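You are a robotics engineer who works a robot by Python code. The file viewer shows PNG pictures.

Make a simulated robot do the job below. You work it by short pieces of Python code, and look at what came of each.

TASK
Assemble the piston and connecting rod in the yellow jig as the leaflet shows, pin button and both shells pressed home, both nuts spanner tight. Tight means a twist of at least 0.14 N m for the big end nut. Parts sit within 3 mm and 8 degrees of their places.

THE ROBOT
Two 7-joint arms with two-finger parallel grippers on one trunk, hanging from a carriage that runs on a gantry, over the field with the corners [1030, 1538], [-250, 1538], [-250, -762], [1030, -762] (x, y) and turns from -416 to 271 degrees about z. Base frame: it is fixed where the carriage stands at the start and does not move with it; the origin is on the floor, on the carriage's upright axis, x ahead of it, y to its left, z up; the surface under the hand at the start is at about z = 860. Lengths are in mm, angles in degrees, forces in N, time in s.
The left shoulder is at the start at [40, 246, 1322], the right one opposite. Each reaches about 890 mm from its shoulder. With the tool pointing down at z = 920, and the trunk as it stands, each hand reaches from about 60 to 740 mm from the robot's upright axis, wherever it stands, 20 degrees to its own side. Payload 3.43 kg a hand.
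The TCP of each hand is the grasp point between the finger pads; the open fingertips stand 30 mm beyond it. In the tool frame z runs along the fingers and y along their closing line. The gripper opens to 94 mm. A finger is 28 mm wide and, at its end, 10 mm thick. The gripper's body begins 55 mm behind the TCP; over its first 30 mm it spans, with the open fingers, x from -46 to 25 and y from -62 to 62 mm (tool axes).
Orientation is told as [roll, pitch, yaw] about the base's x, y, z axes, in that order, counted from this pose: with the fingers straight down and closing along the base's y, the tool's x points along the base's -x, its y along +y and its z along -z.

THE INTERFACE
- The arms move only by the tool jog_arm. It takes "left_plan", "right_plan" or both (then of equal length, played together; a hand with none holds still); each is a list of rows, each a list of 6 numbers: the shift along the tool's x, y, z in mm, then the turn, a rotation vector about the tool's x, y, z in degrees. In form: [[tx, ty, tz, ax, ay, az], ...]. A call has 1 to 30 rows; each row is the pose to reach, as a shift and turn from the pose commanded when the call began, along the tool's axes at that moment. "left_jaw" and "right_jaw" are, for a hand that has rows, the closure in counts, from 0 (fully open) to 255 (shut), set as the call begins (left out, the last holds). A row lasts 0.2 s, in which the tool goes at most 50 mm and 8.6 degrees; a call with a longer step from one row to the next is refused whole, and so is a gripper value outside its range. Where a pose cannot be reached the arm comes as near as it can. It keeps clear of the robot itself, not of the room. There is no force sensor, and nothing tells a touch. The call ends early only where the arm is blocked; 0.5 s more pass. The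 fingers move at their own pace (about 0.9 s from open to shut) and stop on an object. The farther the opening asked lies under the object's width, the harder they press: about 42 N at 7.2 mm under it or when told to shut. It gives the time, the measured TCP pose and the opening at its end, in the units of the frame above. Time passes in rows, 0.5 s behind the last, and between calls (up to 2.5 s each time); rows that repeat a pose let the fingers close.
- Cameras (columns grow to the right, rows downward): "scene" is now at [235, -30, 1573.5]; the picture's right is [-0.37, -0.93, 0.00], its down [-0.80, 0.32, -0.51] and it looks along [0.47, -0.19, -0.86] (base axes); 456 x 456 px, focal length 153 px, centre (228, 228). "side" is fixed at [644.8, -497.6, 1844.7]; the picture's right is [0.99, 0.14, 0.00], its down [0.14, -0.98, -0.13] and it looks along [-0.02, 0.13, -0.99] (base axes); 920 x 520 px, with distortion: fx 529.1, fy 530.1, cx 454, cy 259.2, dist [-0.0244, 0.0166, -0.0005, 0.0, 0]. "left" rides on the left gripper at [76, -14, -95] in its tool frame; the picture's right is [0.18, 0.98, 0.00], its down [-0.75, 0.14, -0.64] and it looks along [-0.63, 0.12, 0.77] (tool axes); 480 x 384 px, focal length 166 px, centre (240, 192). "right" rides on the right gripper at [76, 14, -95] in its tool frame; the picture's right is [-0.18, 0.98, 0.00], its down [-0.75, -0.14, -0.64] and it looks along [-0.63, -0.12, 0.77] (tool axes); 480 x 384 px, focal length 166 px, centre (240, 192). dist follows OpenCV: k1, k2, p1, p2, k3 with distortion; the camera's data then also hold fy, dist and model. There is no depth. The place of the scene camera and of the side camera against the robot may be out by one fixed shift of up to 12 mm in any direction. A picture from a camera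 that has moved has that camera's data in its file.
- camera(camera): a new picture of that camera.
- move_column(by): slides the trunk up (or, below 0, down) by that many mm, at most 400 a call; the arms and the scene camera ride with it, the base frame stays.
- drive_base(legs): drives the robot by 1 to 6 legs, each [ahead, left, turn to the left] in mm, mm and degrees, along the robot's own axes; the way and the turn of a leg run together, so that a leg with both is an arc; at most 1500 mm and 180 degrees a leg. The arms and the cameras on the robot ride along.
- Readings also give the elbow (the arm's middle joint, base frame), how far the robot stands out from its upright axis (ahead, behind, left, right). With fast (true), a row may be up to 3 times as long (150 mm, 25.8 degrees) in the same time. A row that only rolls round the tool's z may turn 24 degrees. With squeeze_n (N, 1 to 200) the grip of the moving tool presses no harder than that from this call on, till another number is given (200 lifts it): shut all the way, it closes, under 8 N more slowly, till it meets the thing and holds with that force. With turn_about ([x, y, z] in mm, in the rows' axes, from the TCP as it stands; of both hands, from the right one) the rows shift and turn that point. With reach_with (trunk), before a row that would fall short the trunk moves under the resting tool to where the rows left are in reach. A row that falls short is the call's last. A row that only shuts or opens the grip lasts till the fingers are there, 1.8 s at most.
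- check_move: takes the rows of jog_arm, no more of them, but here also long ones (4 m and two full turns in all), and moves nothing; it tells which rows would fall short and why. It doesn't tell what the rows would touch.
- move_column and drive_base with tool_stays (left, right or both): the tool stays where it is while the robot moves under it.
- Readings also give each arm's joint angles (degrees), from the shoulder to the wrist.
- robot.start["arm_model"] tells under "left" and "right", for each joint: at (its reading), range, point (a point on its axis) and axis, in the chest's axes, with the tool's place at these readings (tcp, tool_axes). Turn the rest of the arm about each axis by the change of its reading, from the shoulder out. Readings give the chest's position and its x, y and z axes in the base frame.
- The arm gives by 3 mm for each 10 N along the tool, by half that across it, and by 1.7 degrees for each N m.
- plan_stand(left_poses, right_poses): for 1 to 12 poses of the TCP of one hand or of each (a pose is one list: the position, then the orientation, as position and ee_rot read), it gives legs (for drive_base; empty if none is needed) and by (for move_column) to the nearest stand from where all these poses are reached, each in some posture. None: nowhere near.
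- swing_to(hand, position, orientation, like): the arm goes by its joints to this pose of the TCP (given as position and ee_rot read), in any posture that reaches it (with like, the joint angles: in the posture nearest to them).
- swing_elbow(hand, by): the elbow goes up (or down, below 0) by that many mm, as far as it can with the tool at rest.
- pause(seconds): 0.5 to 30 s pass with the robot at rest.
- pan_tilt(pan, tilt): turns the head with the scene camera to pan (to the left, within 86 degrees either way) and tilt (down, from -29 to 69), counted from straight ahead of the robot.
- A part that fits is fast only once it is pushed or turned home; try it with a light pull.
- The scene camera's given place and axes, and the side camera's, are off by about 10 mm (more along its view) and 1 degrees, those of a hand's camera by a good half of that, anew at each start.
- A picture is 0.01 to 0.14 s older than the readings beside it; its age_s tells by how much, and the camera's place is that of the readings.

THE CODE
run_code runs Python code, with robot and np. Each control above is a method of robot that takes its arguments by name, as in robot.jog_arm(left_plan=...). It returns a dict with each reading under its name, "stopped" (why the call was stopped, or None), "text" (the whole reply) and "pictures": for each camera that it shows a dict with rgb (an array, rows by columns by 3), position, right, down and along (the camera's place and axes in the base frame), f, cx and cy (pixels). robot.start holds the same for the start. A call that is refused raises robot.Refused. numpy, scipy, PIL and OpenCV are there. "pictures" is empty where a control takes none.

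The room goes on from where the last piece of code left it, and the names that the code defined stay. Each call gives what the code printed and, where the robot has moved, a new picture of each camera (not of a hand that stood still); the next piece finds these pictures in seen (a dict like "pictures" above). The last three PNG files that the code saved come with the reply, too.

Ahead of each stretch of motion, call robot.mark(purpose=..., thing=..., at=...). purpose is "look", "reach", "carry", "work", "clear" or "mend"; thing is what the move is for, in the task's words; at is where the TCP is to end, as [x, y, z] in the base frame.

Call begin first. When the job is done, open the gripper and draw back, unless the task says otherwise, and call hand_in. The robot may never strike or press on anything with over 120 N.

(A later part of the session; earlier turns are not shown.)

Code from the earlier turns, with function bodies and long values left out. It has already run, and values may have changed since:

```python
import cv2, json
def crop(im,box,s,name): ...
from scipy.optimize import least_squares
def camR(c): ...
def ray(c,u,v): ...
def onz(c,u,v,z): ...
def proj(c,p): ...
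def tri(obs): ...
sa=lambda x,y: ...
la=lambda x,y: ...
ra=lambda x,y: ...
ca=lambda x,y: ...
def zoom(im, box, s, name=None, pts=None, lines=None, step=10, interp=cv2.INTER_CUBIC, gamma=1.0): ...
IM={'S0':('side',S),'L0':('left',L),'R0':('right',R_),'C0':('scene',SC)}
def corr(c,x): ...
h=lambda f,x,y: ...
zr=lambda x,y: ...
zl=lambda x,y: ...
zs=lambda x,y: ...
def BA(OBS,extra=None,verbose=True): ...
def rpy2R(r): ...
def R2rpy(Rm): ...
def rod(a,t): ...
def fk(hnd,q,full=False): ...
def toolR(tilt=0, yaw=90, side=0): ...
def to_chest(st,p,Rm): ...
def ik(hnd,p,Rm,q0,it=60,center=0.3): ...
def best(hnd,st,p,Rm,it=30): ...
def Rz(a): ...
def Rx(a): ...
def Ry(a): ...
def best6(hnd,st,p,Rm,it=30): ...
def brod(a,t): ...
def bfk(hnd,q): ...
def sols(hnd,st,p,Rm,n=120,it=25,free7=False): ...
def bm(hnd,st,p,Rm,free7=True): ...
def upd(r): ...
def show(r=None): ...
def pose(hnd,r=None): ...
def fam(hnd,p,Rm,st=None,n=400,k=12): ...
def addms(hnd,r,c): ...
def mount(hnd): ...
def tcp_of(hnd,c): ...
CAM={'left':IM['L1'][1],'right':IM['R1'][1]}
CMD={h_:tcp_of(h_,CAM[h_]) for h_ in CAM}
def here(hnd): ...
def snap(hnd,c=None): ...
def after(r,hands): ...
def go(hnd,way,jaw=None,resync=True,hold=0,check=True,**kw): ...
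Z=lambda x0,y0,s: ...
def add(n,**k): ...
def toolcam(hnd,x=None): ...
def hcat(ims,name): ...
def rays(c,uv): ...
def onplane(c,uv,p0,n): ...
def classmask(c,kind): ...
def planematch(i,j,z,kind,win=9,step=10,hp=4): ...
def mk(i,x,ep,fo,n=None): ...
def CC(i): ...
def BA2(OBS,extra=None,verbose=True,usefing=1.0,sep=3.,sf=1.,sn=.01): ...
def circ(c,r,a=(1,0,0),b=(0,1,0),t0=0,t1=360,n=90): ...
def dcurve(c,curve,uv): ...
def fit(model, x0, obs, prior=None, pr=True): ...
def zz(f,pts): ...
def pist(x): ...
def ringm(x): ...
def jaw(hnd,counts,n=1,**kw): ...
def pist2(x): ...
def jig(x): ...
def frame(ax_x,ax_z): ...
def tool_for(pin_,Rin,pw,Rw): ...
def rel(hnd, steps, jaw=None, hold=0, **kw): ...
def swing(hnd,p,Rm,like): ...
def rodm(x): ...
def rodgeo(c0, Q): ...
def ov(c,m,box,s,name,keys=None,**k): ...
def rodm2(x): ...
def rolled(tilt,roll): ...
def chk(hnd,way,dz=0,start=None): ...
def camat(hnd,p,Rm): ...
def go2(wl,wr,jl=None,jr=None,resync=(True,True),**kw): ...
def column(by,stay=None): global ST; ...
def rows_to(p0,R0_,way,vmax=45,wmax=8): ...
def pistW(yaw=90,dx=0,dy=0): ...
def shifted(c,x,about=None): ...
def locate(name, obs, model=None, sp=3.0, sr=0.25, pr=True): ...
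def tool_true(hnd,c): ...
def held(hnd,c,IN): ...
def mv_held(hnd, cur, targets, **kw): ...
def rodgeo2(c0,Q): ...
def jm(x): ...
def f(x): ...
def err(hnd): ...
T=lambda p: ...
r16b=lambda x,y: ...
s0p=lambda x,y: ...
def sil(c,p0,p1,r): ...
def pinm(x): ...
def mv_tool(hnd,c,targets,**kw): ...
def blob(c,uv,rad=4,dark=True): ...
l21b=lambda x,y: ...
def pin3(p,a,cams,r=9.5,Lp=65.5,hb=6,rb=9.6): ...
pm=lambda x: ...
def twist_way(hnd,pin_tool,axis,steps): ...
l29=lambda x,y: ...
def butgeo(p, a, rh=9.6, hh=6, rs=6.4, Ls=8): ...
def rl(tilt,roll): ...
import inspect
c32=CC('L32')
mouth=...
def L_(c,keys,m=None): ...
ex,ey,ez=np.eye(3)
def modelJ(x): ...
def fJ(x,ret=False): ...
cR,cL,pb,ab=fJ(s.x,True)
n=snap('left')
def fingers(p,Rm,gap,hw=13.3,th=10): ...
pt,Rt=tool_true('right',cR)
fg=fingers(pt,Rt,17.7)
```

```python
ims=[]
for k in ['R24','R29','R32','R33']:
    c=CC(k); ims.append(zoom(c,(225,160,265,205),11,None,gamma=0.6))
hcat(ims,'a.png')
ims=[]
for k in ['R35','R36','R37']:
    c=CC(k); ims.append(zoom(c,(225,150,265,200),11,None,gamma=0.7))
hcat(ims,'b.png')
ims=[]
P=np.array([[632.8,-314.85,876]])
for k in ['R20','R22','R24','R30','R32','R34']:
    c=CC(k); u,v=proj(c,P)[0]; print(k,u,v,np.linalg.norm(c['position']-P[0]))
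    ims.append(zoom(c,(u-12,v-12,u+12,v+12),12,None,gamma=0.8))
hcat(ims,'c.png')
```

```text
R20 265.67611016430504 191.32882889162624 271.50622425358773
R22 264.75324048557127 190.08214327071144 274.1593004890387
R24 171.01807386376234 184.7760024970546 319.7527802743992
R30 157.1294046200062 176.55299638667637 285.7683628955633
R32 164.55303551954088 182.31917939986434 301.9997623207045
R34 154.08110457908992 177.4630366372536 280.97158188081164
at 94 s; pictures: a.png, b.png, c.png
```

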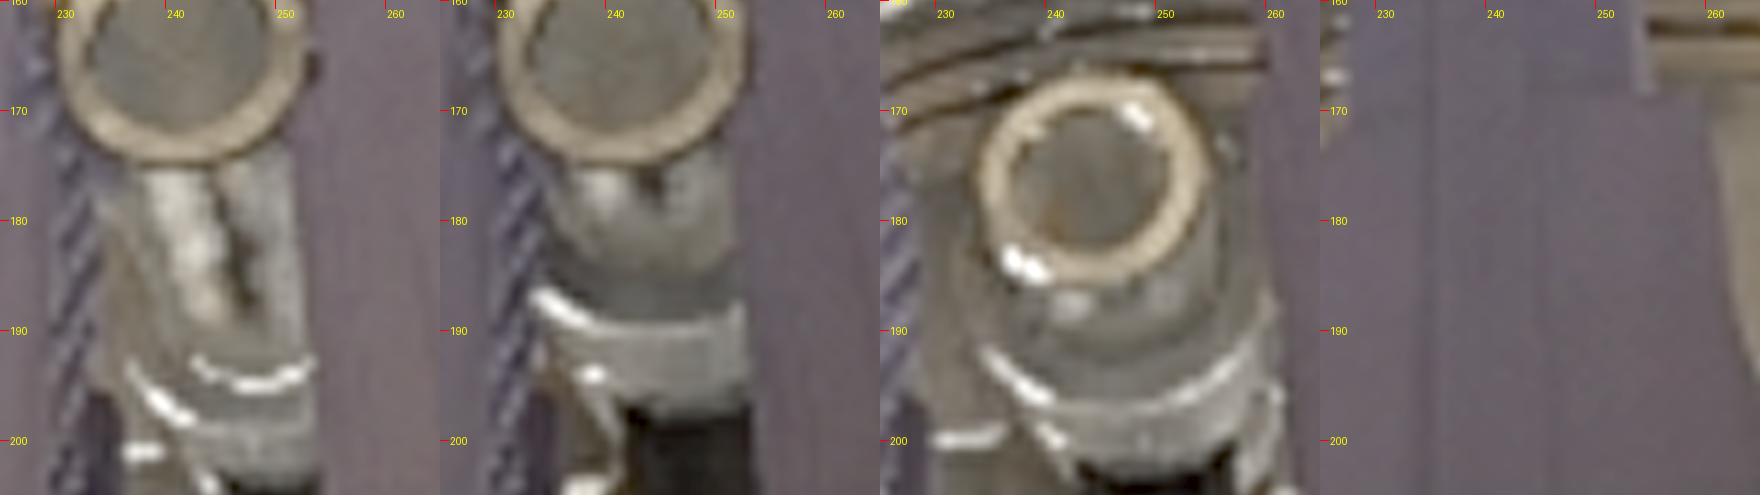

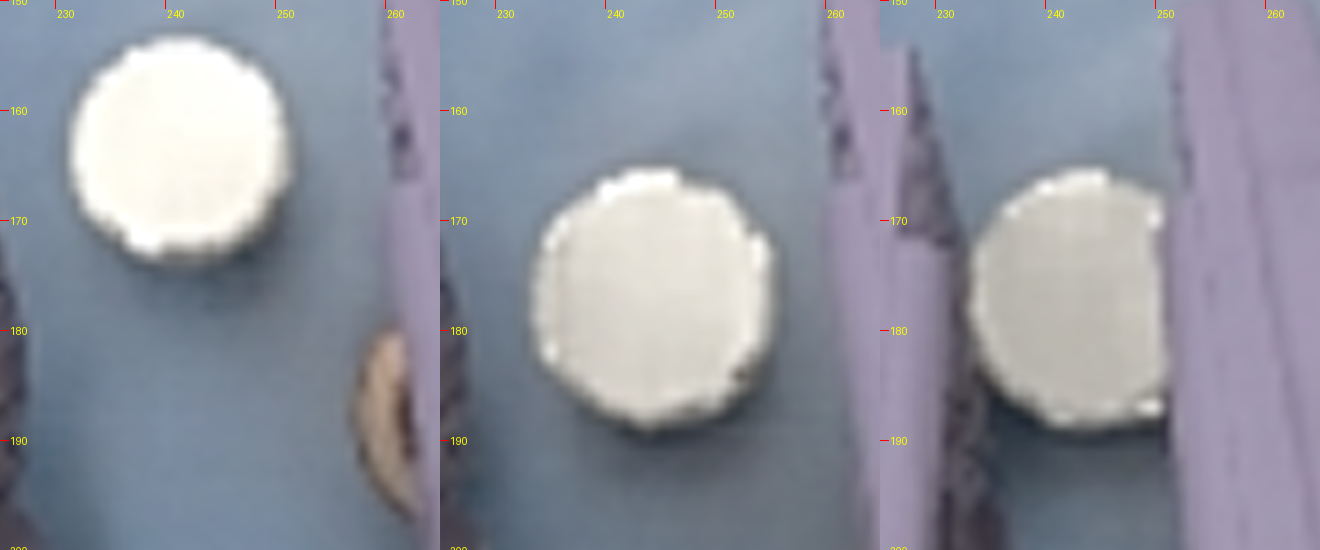

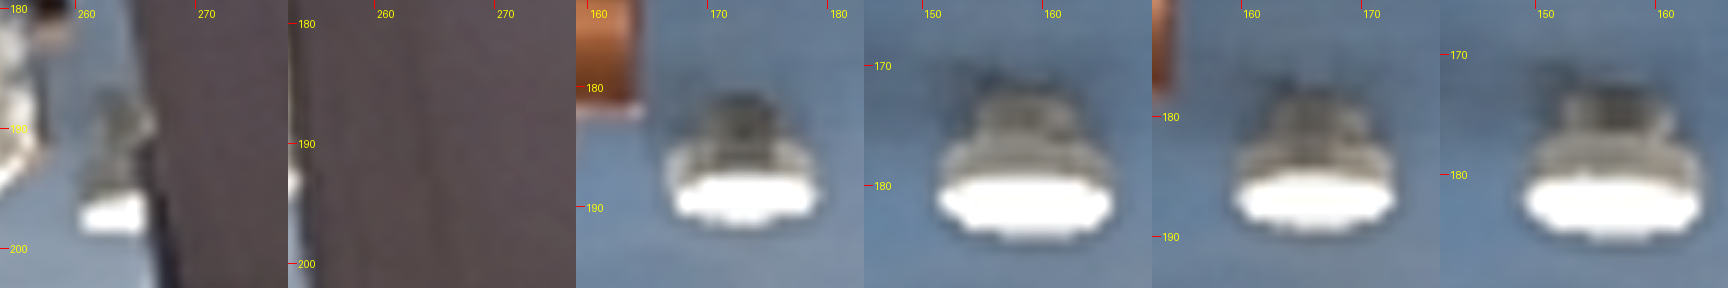

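```python
robot.mark(purpose='work',thing='pin button',at=[494,-423,936])
r=rel('right',[((0,-8.5,0),3)],hold=1)
n=snap('left'); print(n)
zoom(CC(n),(360,140,410,180),20,'b.png',gamma=0.6)
zoom(CAM['right'],(215,150,275,210),15,'a.png',gamma=0.6)
```

```text
R42 t 95.1 stop None tcp [ 493.87 -422.57  934.72] rpy [ -0.6  -44.96  90.25] err [-0.24  0.32 -1.76] [-0.04 -0.47 -0.18] gap 17.7 q [-10.5, -1.7, -58.5, 75.2, 52.5, -26.2, 11.7]
L36
at 95 s; pictures: scene, side, b.png, a.png
```

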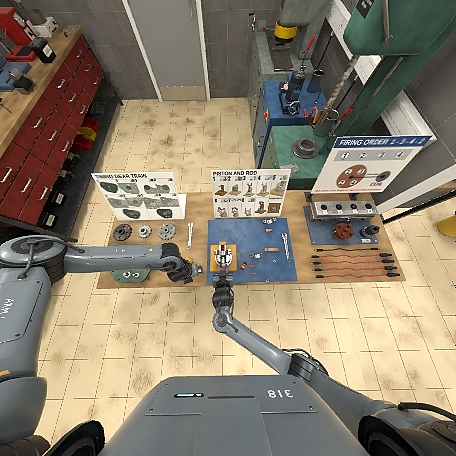

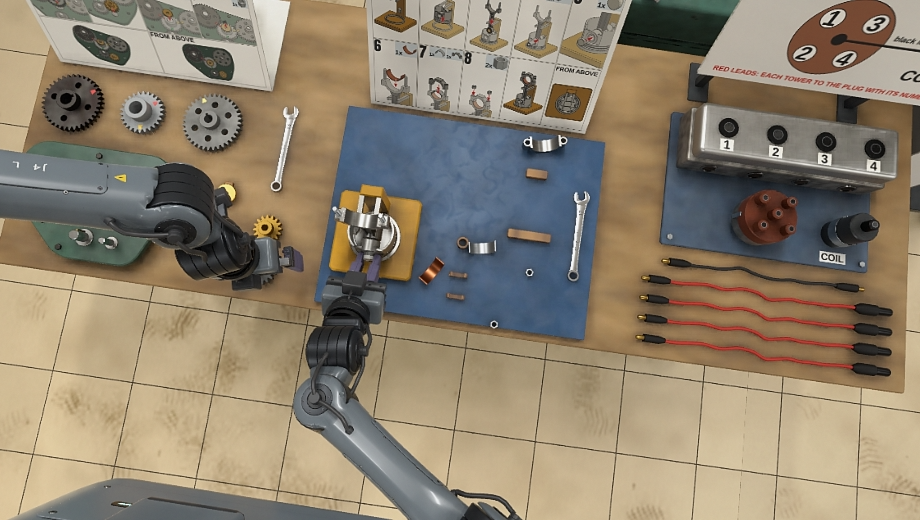

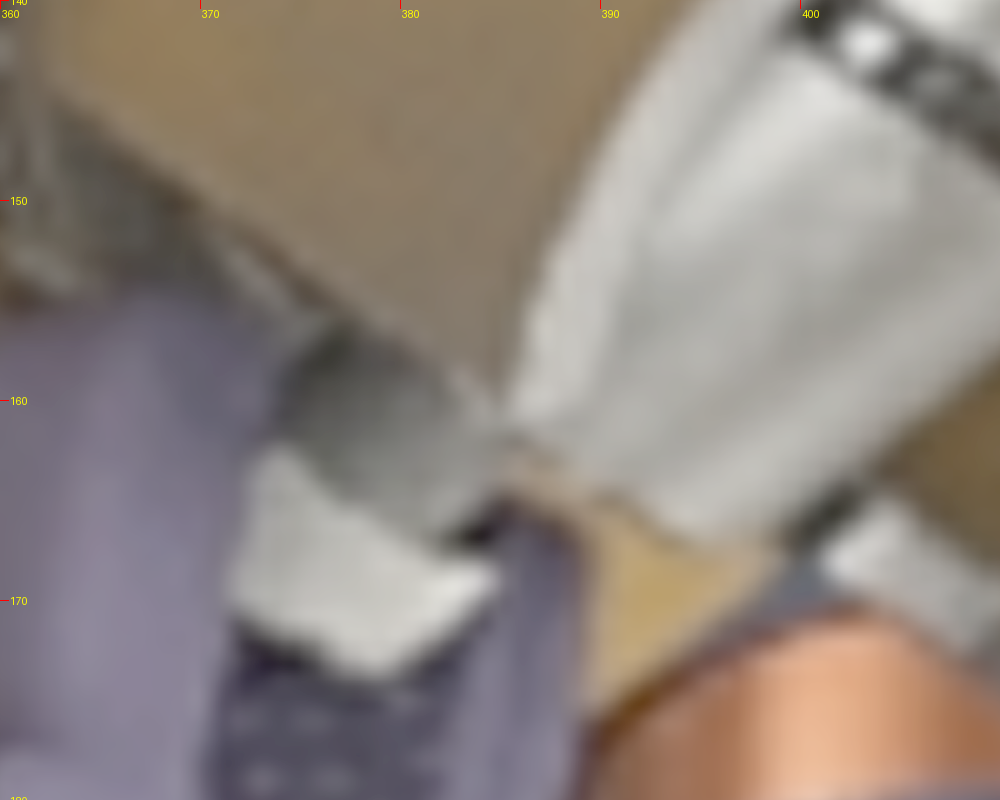

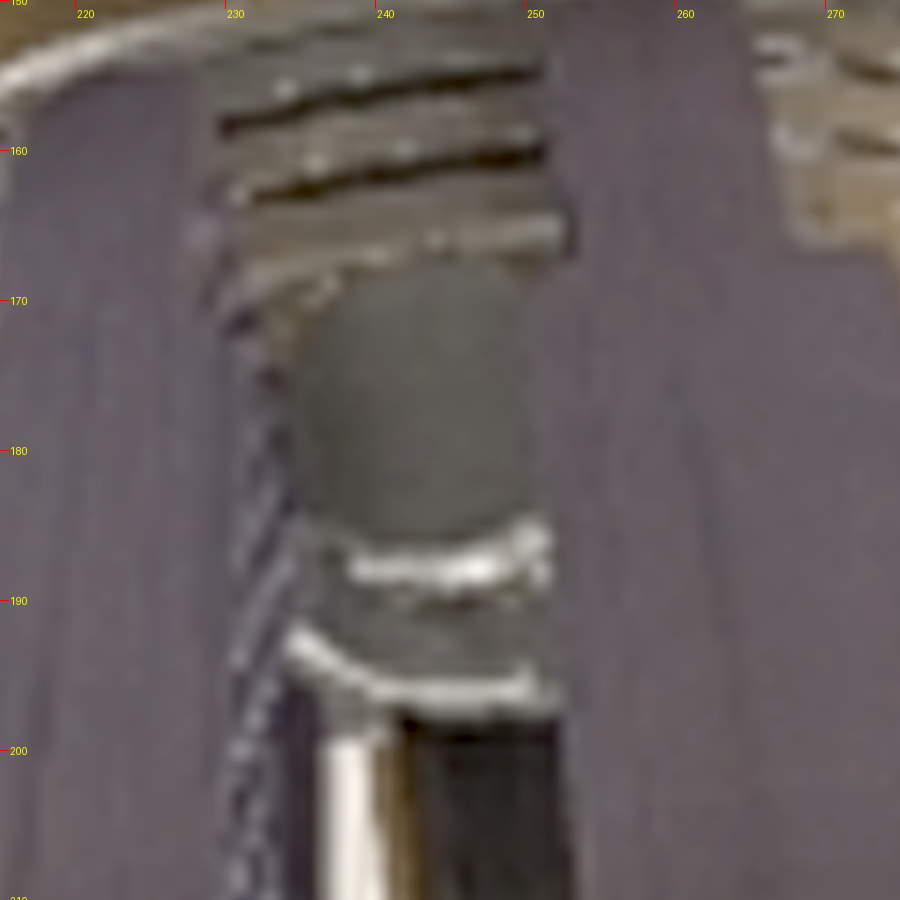

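```python
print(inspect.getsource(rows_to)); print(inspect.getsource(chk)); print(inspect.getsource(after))
print('plate',onz(cR,(325.5,119.5),889),onz(cR,(160,147),889),onz(cL,(302,145),889),onz(cL,(377,183),889))
print(tool_true('right',CC('R37'))[0],tool_true('right',CC('R36'))[0],R2rpy(tool_true('right',CC('R37'))[1]))
print(proj(cL,np.array([[500,-460,876],[540,-460,876],[570,-455,876]])))
ALIGN=(CMD['right'][0].copy(),CMD['right'][1].copy()); print(ALIGN[0],R2rpy(ALIGN[1]))
```

```text
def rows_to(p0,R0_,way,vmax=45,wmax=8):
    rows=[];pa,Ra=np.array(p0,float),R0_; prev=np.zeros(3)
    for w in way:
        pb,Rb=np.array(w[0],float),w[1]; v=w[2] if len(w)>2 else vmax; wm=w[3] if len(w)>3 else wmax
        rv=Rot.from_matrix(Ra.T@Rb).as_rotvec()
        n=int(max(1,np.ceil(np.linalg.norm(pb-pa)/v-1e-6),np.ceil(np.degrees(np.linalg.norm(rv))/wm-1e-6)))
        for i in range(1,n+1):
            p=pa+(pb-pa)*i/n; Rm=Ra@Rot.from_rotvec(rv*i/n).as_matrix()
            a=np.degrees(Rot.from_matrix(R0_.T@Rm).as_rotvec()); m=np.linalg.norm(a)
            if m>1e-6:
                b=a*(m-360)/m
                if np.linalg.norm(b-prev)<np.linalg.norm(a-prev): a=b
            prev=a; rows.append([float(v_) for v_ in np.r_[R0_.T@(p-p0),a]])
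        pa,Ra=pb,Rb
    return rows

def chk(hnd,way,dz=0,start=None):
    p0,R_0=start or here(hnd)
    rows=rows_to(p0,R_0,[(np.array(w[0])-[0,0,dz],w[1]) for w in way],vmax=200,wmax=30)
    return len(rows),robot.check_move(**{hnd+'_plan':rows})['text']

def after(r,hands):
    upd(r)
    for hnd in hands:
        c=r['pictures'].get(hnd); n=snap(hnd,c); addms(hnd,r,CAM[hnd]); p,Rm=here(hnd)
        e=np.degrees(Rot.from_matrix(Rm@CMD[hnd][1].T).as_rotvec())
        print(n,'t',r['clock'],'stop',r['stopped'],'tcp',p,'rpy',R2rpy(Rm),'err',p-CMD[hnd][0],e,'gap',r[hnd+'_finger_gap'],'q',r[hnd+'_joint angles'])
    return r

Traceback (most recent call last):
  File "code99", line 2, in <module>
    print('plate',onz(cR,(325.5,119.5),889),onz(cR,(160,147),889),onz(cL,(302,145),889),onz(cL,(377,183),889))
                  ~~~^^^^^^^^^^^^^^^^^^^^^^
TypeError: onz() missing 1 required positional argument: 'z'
at 95 s; pictures: none, as the robot has not moved
```

```python
print('plate',onz(cR,325.5,119.5,889),onz(cR,160,147,889),onz(cL,302,145,889),onz(cL,377,183,889))
print(tool_true('right',CC('R37'))[0],tool_true('right',CC('R36'))[0],R2rpy(tool_true('right',CC('R37'))[1]))
print(proj(cL,np.array([[500,-460,876],[540,-460,876],[570,-455,876]])))
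ALIGN=(CMD['right'][0].copy(),CMD['right'][1].copy()); print(ALIGN[0],R2rpy(ALIGN[1]))
p0,R0=CMD['right']
pr=np.array([500,-474,936.])
way=[(pr,R0),(pr,R0@rod(ez,np.radians(-90))),(pr,R0@rod(ez,np.radians(-179.9))),(pr-[0,0,32],toolR(-45,270))]
print(chk('right',way))
```

```text
plate [ 428.83 -429.53  889.  ] [ 561.49 -432.61  889.  ] [ 423.18 -423.25  889.  ] [ 562.08 -421.63  889.  ]
[ 631.06 -325.81  906.31] [ 629.91 -325.41  905.26] [ -0.64  44.88 -90.61]
[[323.09 181.87]
 [341.57 190.47]
 [356.94 194.45]]
[ 494.11 -422.89  936.49] [  0.06 -44.99  89.96]
(11, "right hand would fall short: row 11 (row 11: the arm would meet the robot's body; short by 8.0 mm and 41.0 degrees; no clear posture reaches the last pose from here; it does with the tool turned by [-15.0, 26.0, 4.0] degrees about the base axes; with reach_with the robot looks for a place from which the rows are in reach)")
at 95 s; pictures: scene, side
```

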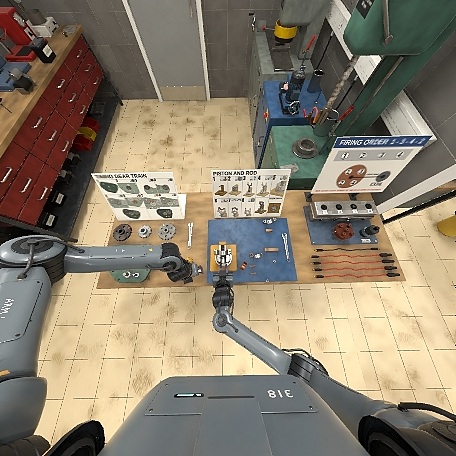

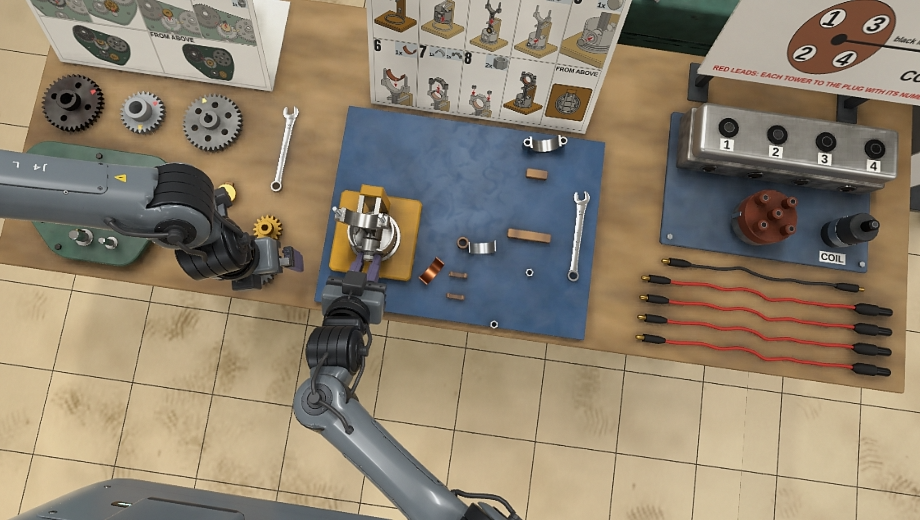

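```python
print(R0.round(2)); print((R0@rod(ez,np.radians(-179.9))).round(2)); print(toolR(-45,270).round(2)); print(toolR(45,90).round(2))
print(chk('right',way[:3]))
```

```text
[[-0.   -1.   -0.  ]
 [-0.71 -0.    0.71]
 [-0.71  0.   -0.71]]
[[ 0.    1.   -0.  ]
 [ 0.71 -0.    0.71]
 [ 0.71 -0.   -0.71]]
[[-0.71 -0.    0.71]
 [ 0.5   0.71  0.5 ]
 [-0.5   0.71 -0.5 ]]
[[ 0.71  0.   -0.71]
 [ 0.5  -0.71  0.5 ]
 [-0.5  -0.71 -0.5 ]]
(7, 'every row is in reach')
at 95 s; pictures: scene, side
```

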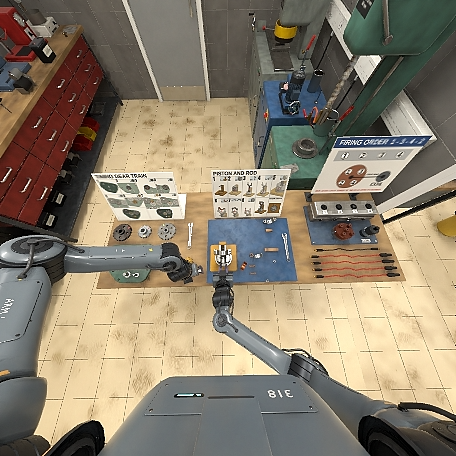

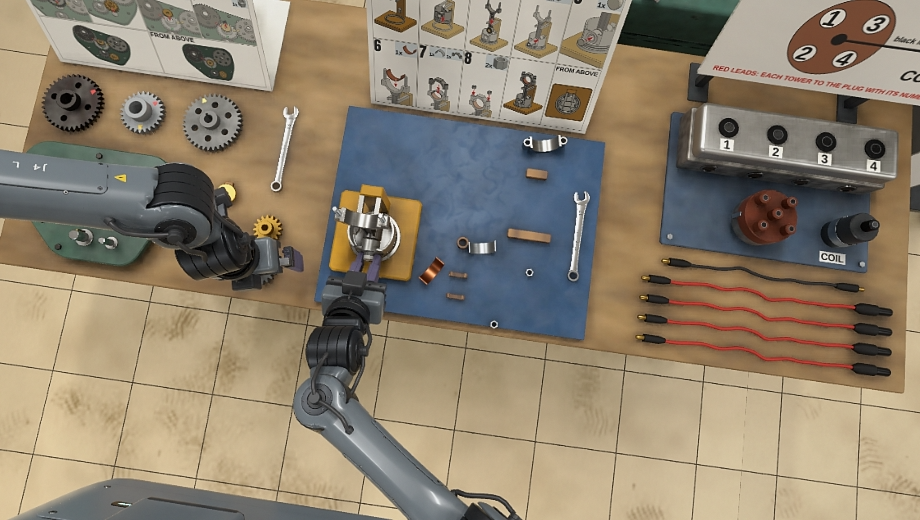

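```python
R0=np.diag([-1.,1,-1])
print(toolR(45,90).round(2), R2rpy(CMD['right'][1]))
pa,Ra=CMD['right']
Rb=toolR(45,90); pr=np.array([510,-474,936.])
way=[(pa+[0,-12,0],Ra,12),(pr,Rb,40),(pr,Rb@rod(ez,np.radians(-90)),45,23),(pr,Rb@rod(ez,np.radians(-179.99)),45,23),(pr-[0,0,22],toolR(-45,270),22),(pr-[0,0,29],toolR(-45,270),7)]
robot.mark(purpose='mend',thing='pin button',at=[510,-474,907])
r=go('right',way,resync=False)
n=snap('left'); print(n)
zoom(CC(n),(295,155,365,215),14,'b.png',gamma=0.7)
zoom(CAM['right'],(215,150,275,210),15,'a.png',gamma=0.8)
```

```text
[[-0.   -1.    0.  ]
 [-0.71  0.    0.71]
 [-0.71  0.   -0.71]] [  0.06 -44.99  89.96]
R43 t 98.1 stop None tcp [ 509.48 -472.36  907.05] rpy [  0.62  44.82 -89.69] err [-0.52  1.64  0.05] [-0.18 -0.44 -0.13] gap 17.7 q [13.8, 7.5, -107.5, 69.2, 64.2, -54.3, -129.1]
L37
at 98 s; pictures: scene, right, side, b.png, a.png
```

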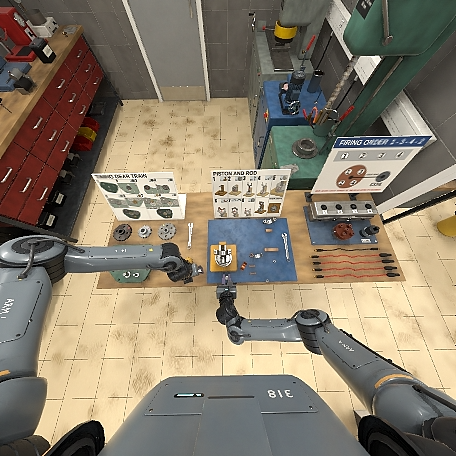

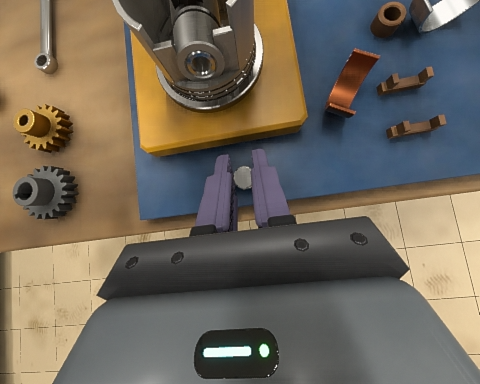

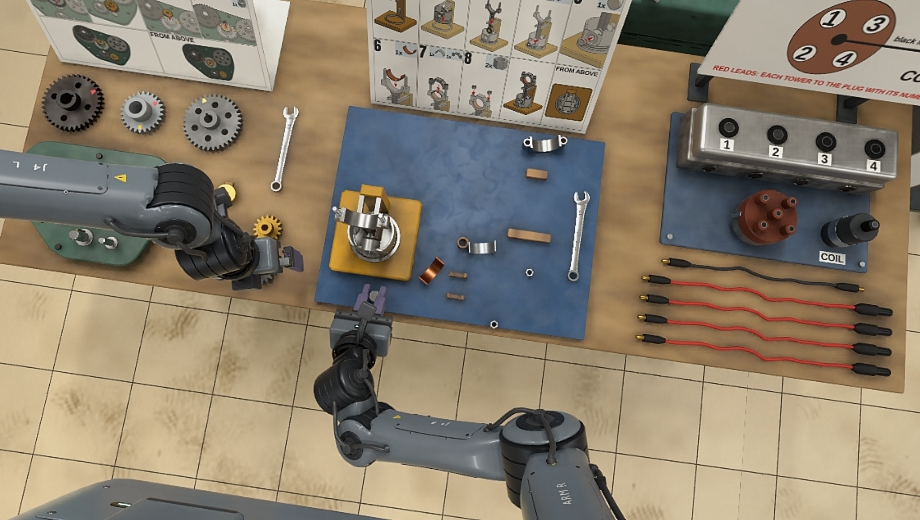

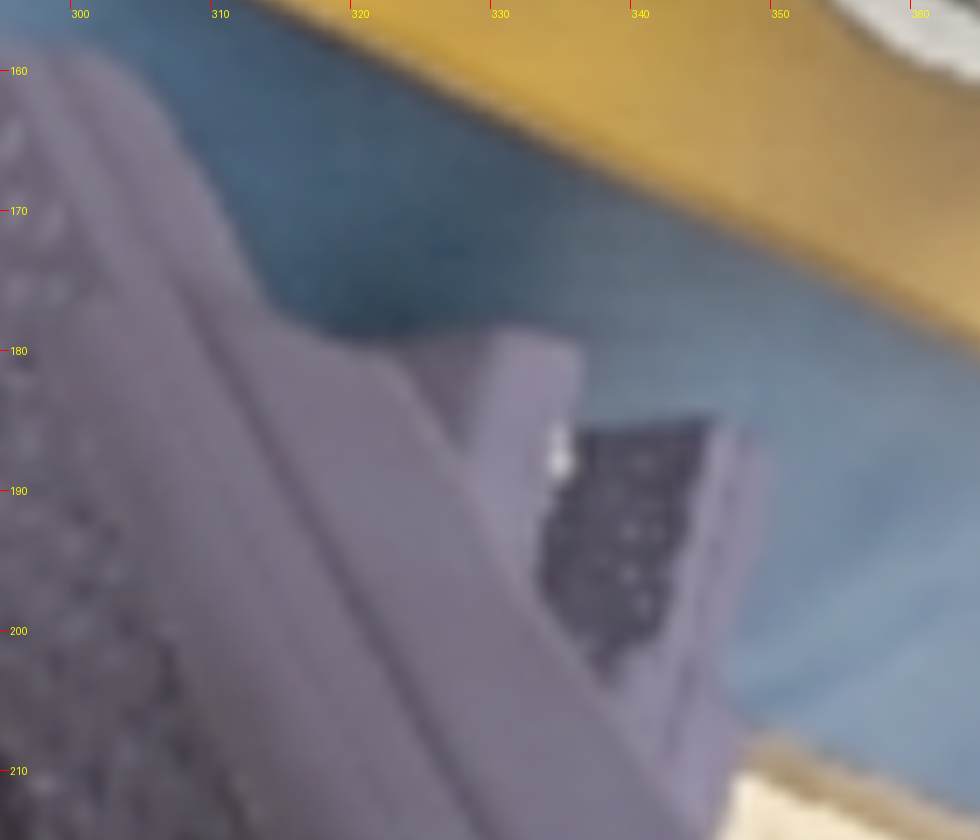

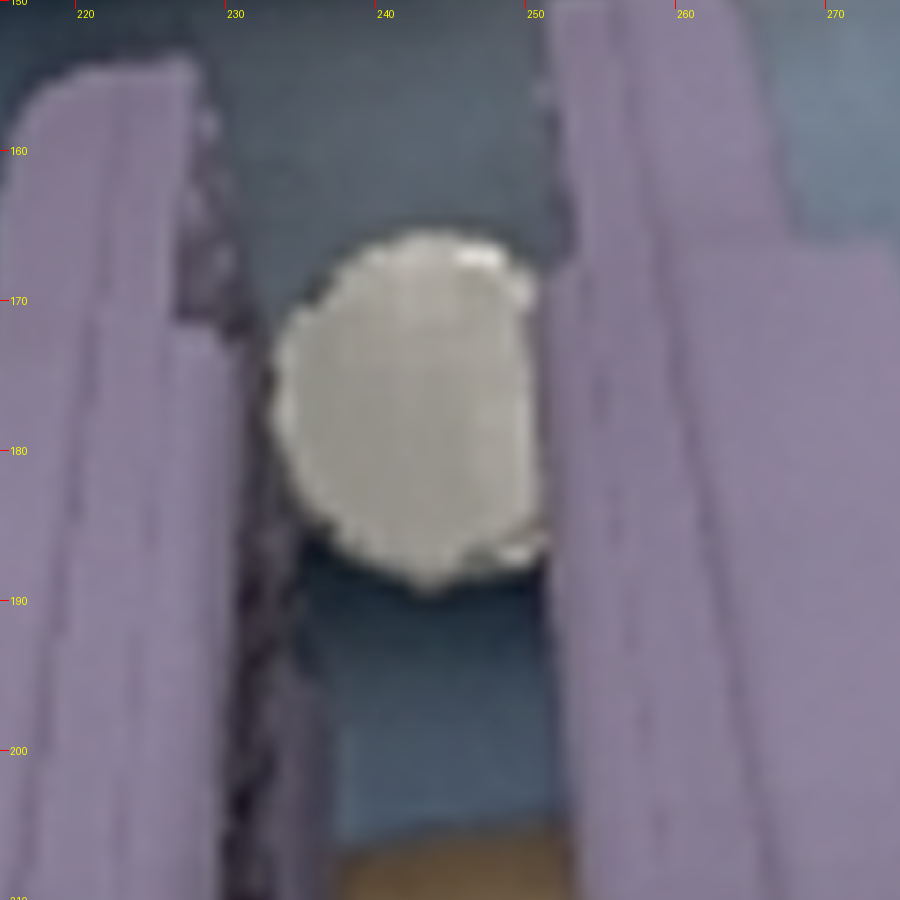

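```python
def gripmask(hnd,gap=None):
    m=np.full((384,480),255,np.uint8); m[205:,:]=0
    m[135:,170:320]=0
    return m
def relmove(n0,n1,zpl=875,mask=None,c0=None,pr=True,sr=1.):
    a=cv2.cvtColor(np.ascontiguousarray(IM[n0][1]['rgb']),cv2.COLOR_RGB2GRAY); b=cv2.cvtColor(np.ascontiguousarray(IM[n1][1]['rgb']),cv2.COLOR_RGB2GRAY)
    m=gripmask(IM[n0][0]) if mask is None else mask
    f0=cv2.goodFeaturesToTrack(a,200,0.02,5,mask=m); f1,st,_=cv2.calcOpticalFlowPyrLK(a,b,f0,None,winSize=(15,15),maxLevel=2)
    f0=f0[st[:,0]==1,0]; f1=f1[st[:,0]==1,0]; c=c0 or CC(n0)
    P,t=onplane(c,f0,[0,0,zpl],[0,0,1]); ok=t>0; P=P[ok]; f1=f1[ok]
    s_=least_squares(lambda x:np.r_[((proj(shifted(c,x),P)-f1)/.15).ravel(),x[3:]/sr],np.zeros(6),loss='cauchy')
    c1=shifted(c,s_.x); d=tool_true(IM[n0][0],c1)[0]-tool_true(IM[n0][0],c)[0]
    if pr: print('cam moved',s_.x,'tcp moved',d,'n',len(P),'med',np.median(np.abs(proj(c1,P)-f1)).round(2))
    return c1,d
r=rel('right',[((0,0,-4),2)],hold=1)
mk_=gripmask('right'); mk_[:125,110:290]=0
c44,d=relmove('R43','R44',mask=mk_)
```

```text
R44 t 98.8 stop None tcp [ 509.17 -473.98  905.86] rpy [  0.45  45.18 -89.89] err [-0.83  0.02  2.86] [ 0.18 -0.32 -0.21] gap 17.7 q [13.6, 7.3, -107.6, 68.8, 64.4, -54.0, -129.0]
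cam moved [ 0.25 -1.07 -0.37  0.24  0.14 -0.1 ] tcp moved [-0.01 -0.56 -0.29] n 136 med 0.06
at 99 s; pictures: scene, side
```

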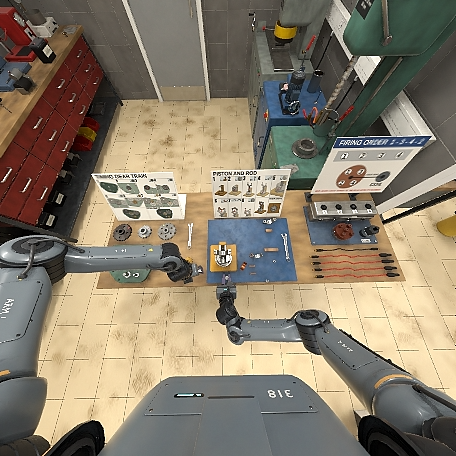

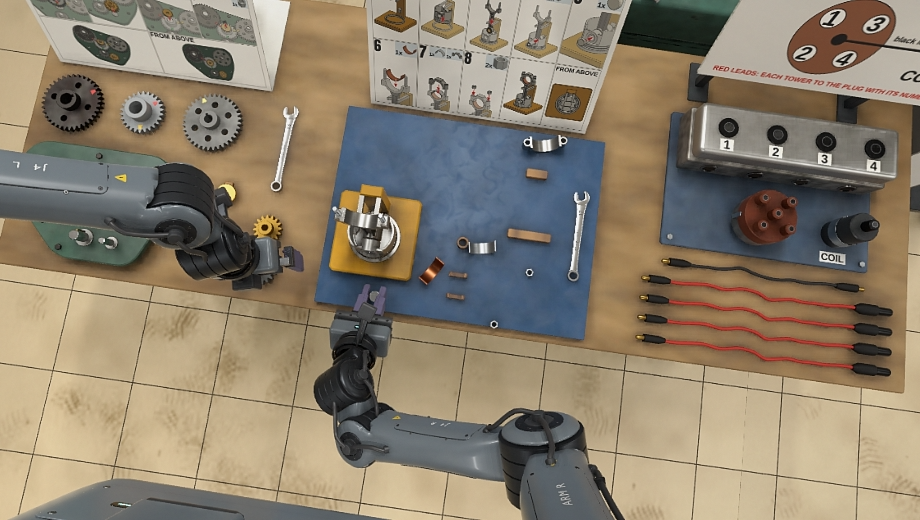

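```python
r=rel('right',[((0,0,3.2),9),((0,0,3.2),9),((0,0,3.2),9),((0,0,3.2),9),((0,0,7.3),9)],jaw=186,hold=0)
c45,d=relmove('R44','R45',mask=mk_)
zoom(CAM['right'],(215,150,275,210),15,'a.png',gamma=0.8)
```

```text
R45 t 100.1 stop None tcp [ 510.06 -473.    909.39] rpy [  0.35  45.07 -90.01] err [ 0.06  1.   -0.91] [ 0.07 -0.25 -0.26] gap 25.6 q [14.0, 7.8, -107.8, 70.1, 65.2, -54.5, -129.9]
cam moved [ 0.83  1.21  4.44 -0.03 -0.05  0.03] tcp moved [0.92 1.15 4.42] n 129 med 0.11
at 100 s; pictures: scene, right, side, a.png
```

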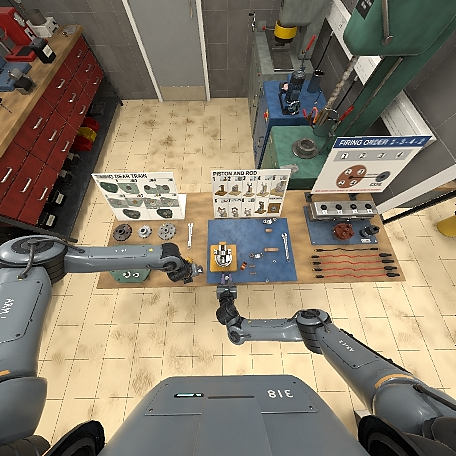

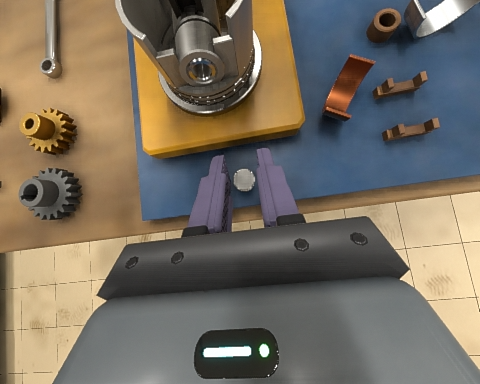

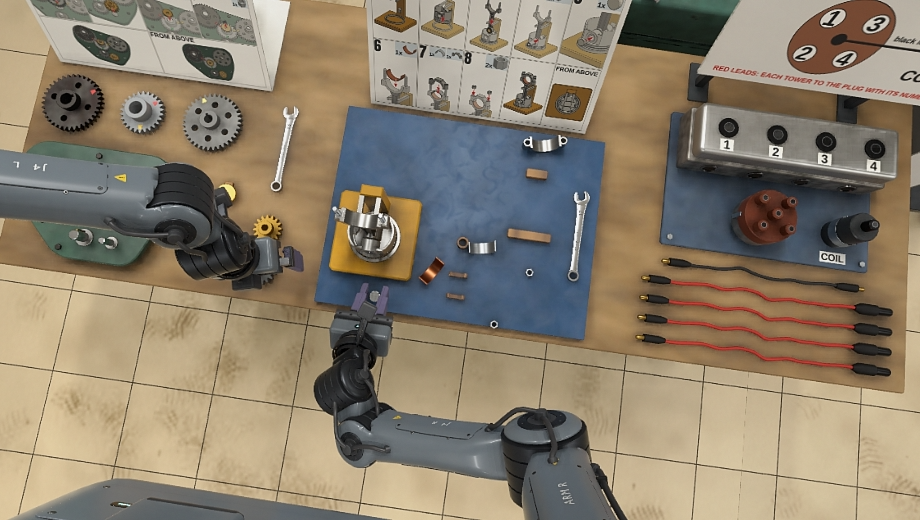

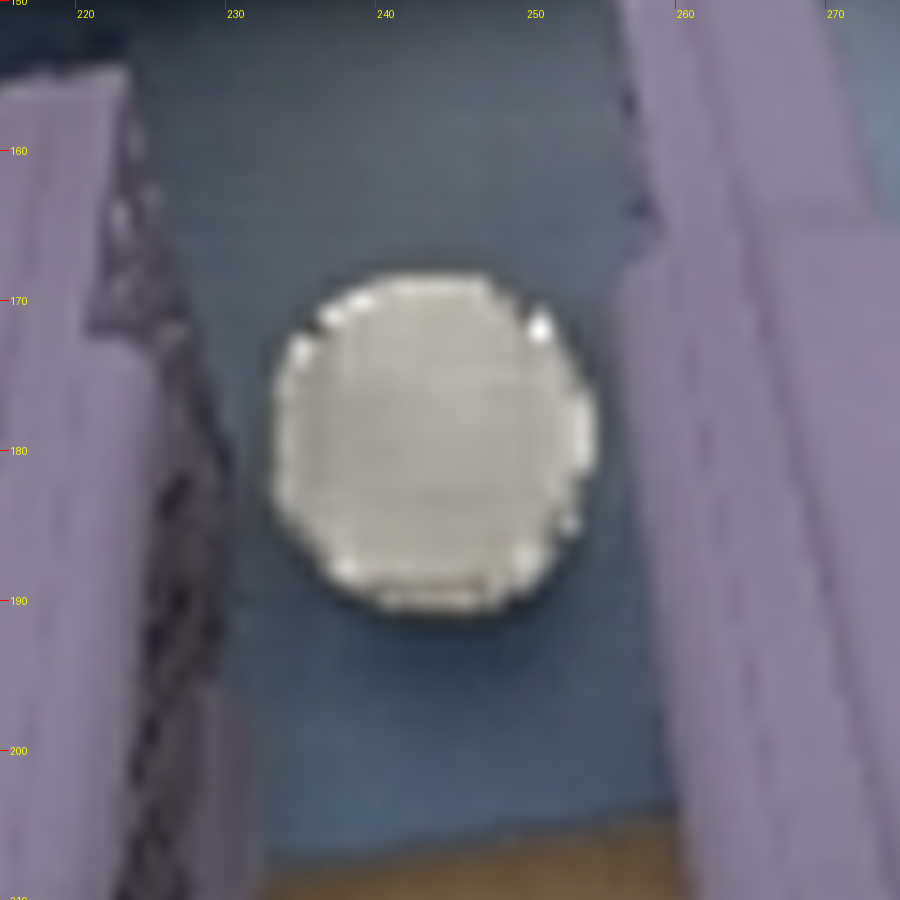

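```python
r=rel('right',[((0,-0.4,-0.6),9)],jaw=255,hold=4)
c46,d=relmove('R44','R46',mask=mk_)
zoom(CAM['right'],(215,150,275,210),15,'a.png',gamma=0.8)
```

```text
R46 t 101.9 stop None tcp [ 510.15 -474.46  908.92] rpy [  0.39  45.13 -89.99] err [ 0.15 -0.06 -0.78] [ 0.13 -0.27 -0.26] gap 17.4 q [13.9, 7.8, -107.9, 70.1, 65.4, -54.5, -129.9]
cam moved [ 0.9   0.03  4.13 -0.03 -0.06 -0.  ] tcp moved [ 1.02 -0.02  4.11] n 126 med 0.12
at 102 s; pictures: scene, right, side, a.png
```

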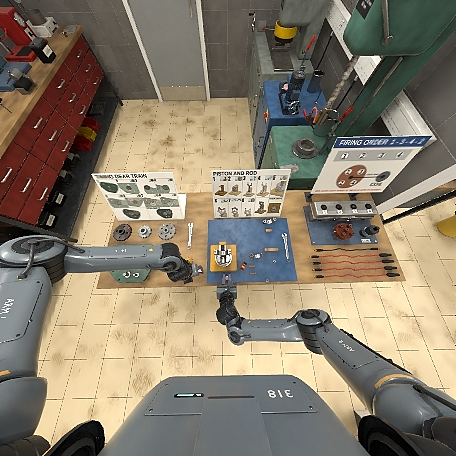

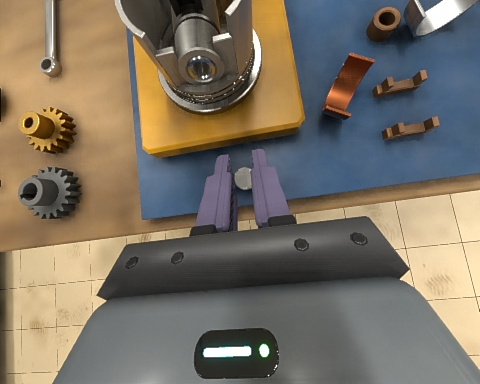

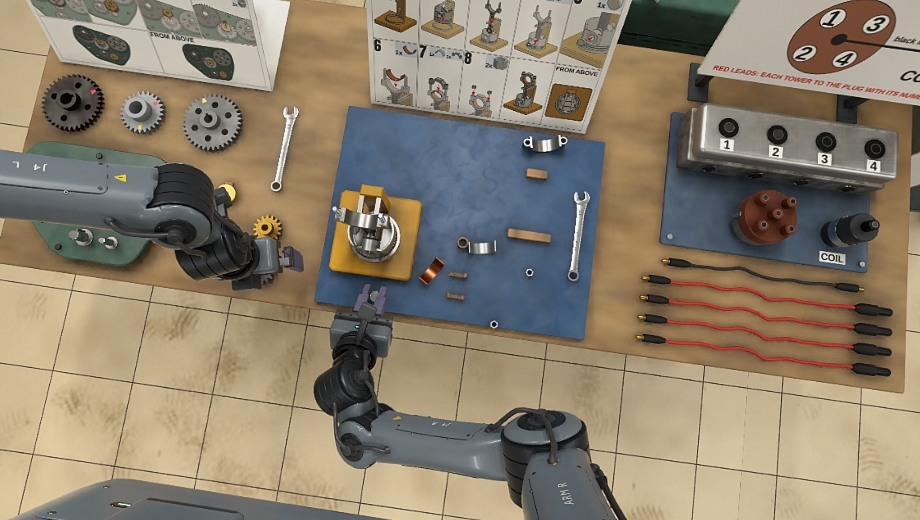

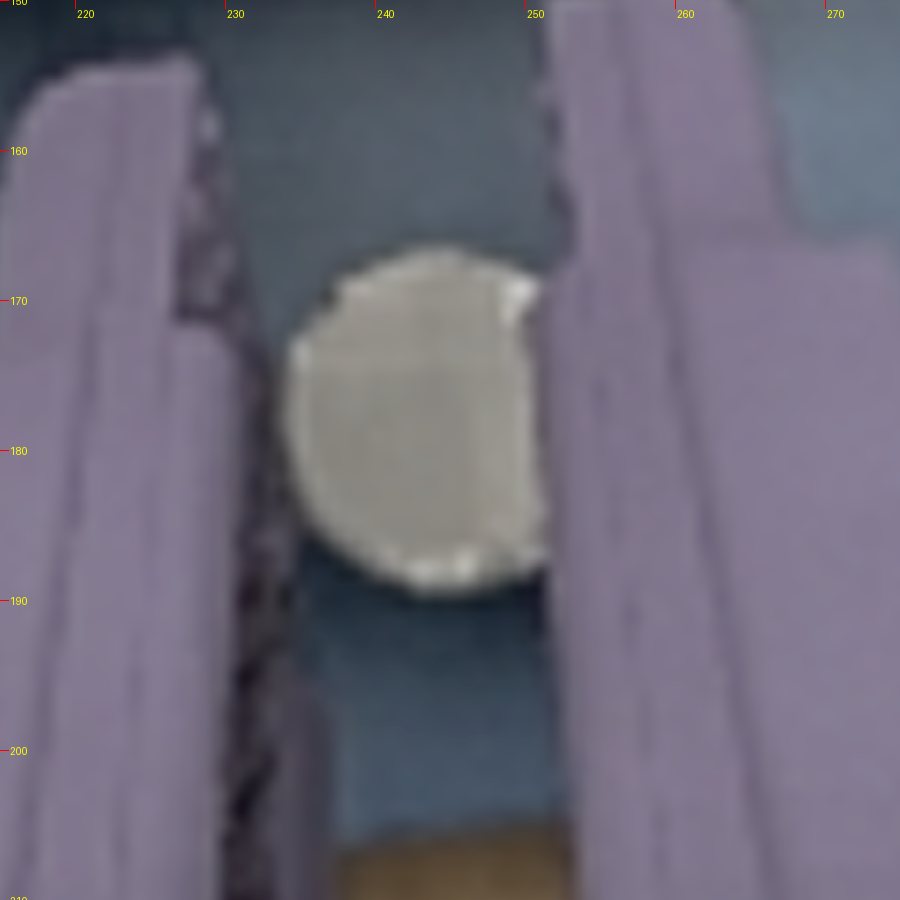

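```python
pa,Ra=CMD['right']; pr=np.array([506,-470,936.])
way=[(pa+[0,0,8],Ra,8),(pr,Ra,30),(pr,Ra@rod(ez,np.radians(90)),45,23),(pr,Ra@rod(ez,np.radians(179.99)),45,23),(ALIGN[0]+[0,-22,0],ALIGN[1],26),(ALIGN[0]+[0,-11,0],ALIGN[1],7)]
robot.mark(purpose='carry',thing='pin button',at=[494,-434,936])
r=go('right',way,resync=False)
n=snap('left'); print(n)
mk2=gripmask('right'); 
c47,d=relmove('R39','R47',mask=mk2)
zoom(CC(n),(350,140,405,190),18,'b.png',gamma=0.7,lines=[proj(cL,mouth['m'])])
zoom(CAM['right'],(215,150,275,210),15,'a.png',gamma=0.6)
```

```text
R47 t 105.1 stop None tcp [ 493.45 -432.69  936.68] rpy [ -0.41 -45.    90.2 ] err [-0.67  1.2   0.19] [ 0.01 -0.33 -0.09] gap 17.4 q [-11.8, -1.4, -58.8, 75.9, 53.1, -25.2, 11.3]
L38
cam moved [ 2.03 -7.37 -0.37  0.15  0.14  0.19] tcp moved [ 1.61 -7.3  -0.08] n 176 med 0.31
at 105 s; pictures: scene, right, side, b.png, a.png
```

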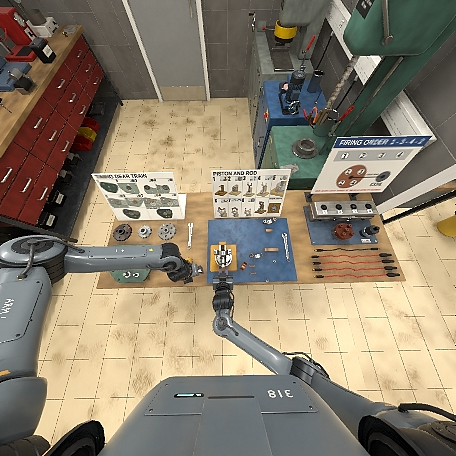

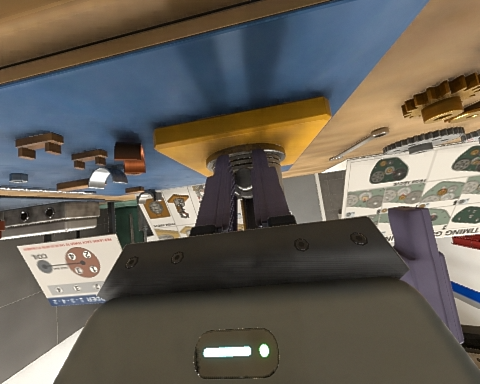

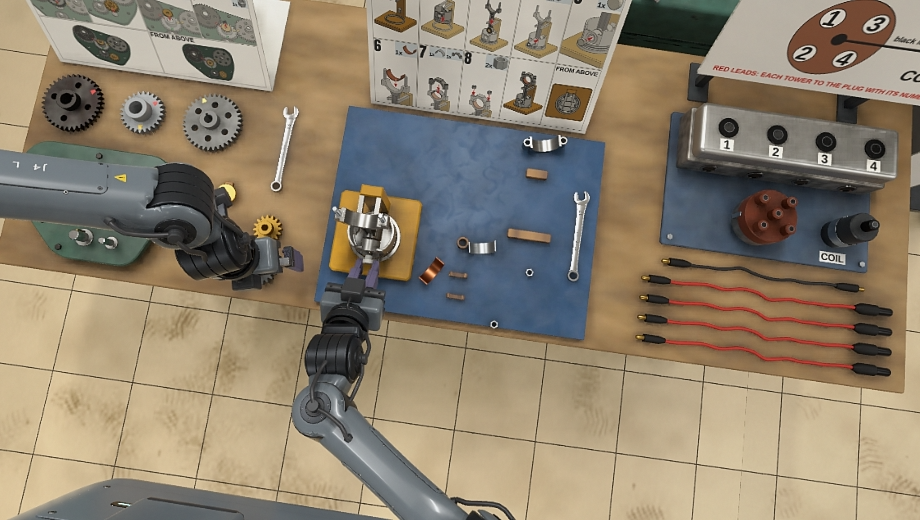

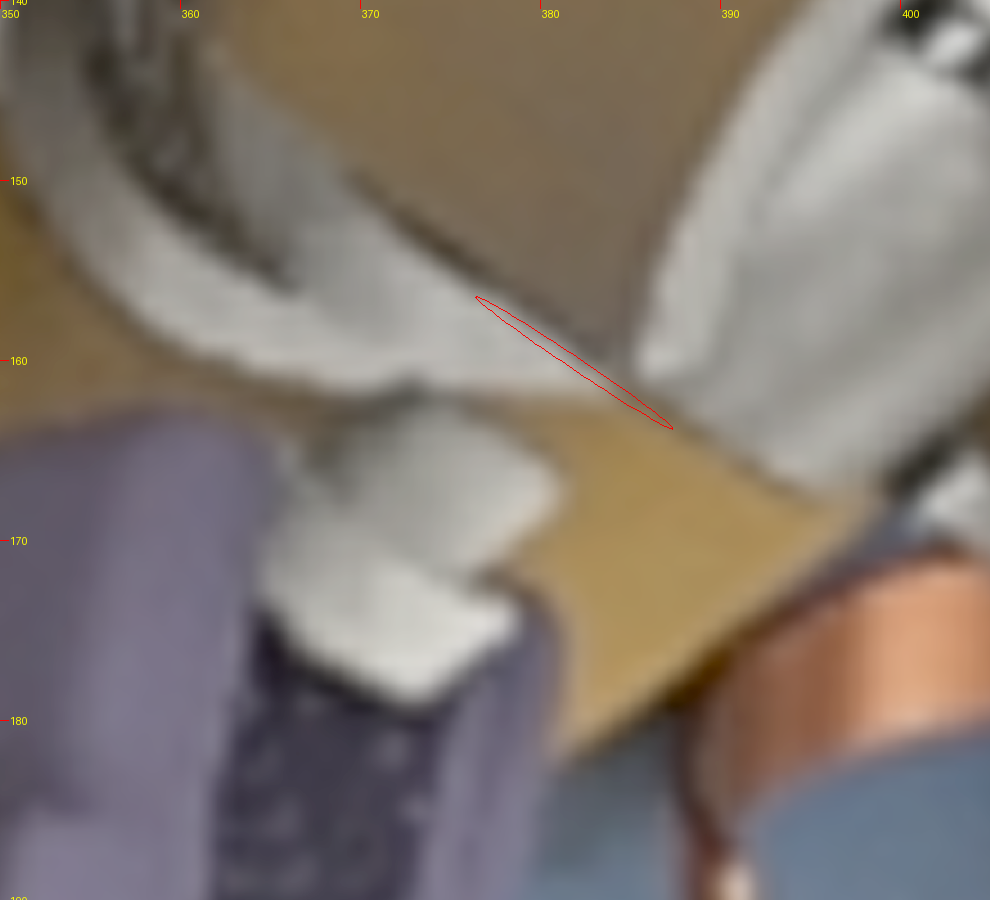

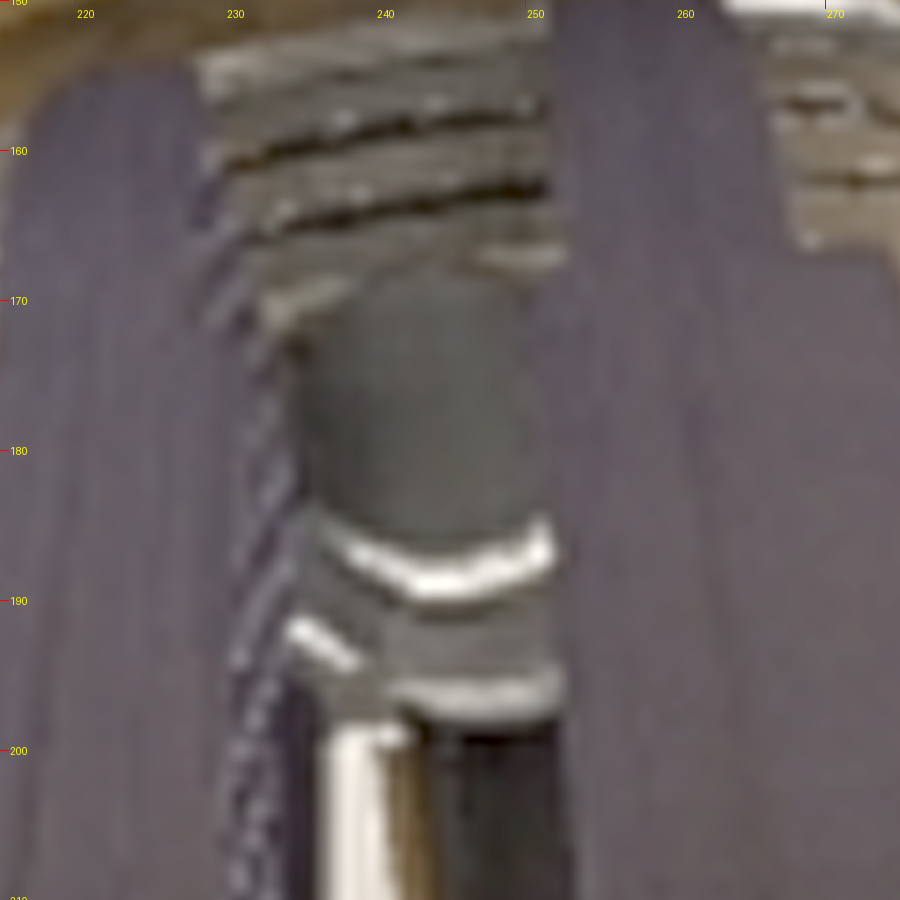

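```python
robot.mark(purpose='work',thing='pin button',at=[495,-421,936])
r=rel('right',[((0.7,4,-0.3),4),((0.7,12,-0.3),3)],hold=1)
n=snap('left'); print(n)
zoom(CC(n),(360,140,410,180),20,'b.png',gamma=0.6)
zoom(CAM['right'],(215,150,275,210),15,'a.png',gamma=0.6)
```

```text
R48 t 106.4 stop None tcp [ 493.82 -421.37  935.89] rpy [ -0.39 -45.01  90.26] err [-1.    0.52 -0.29] [ 0.02 -0.32 -0.02] gap 17.4 q [-10.8, -1.8, -58.0, 75.2, 52.0, -25.7, 11.5]
L39
at 106 s; pictures: scene, right, side, b.png, a.png
```

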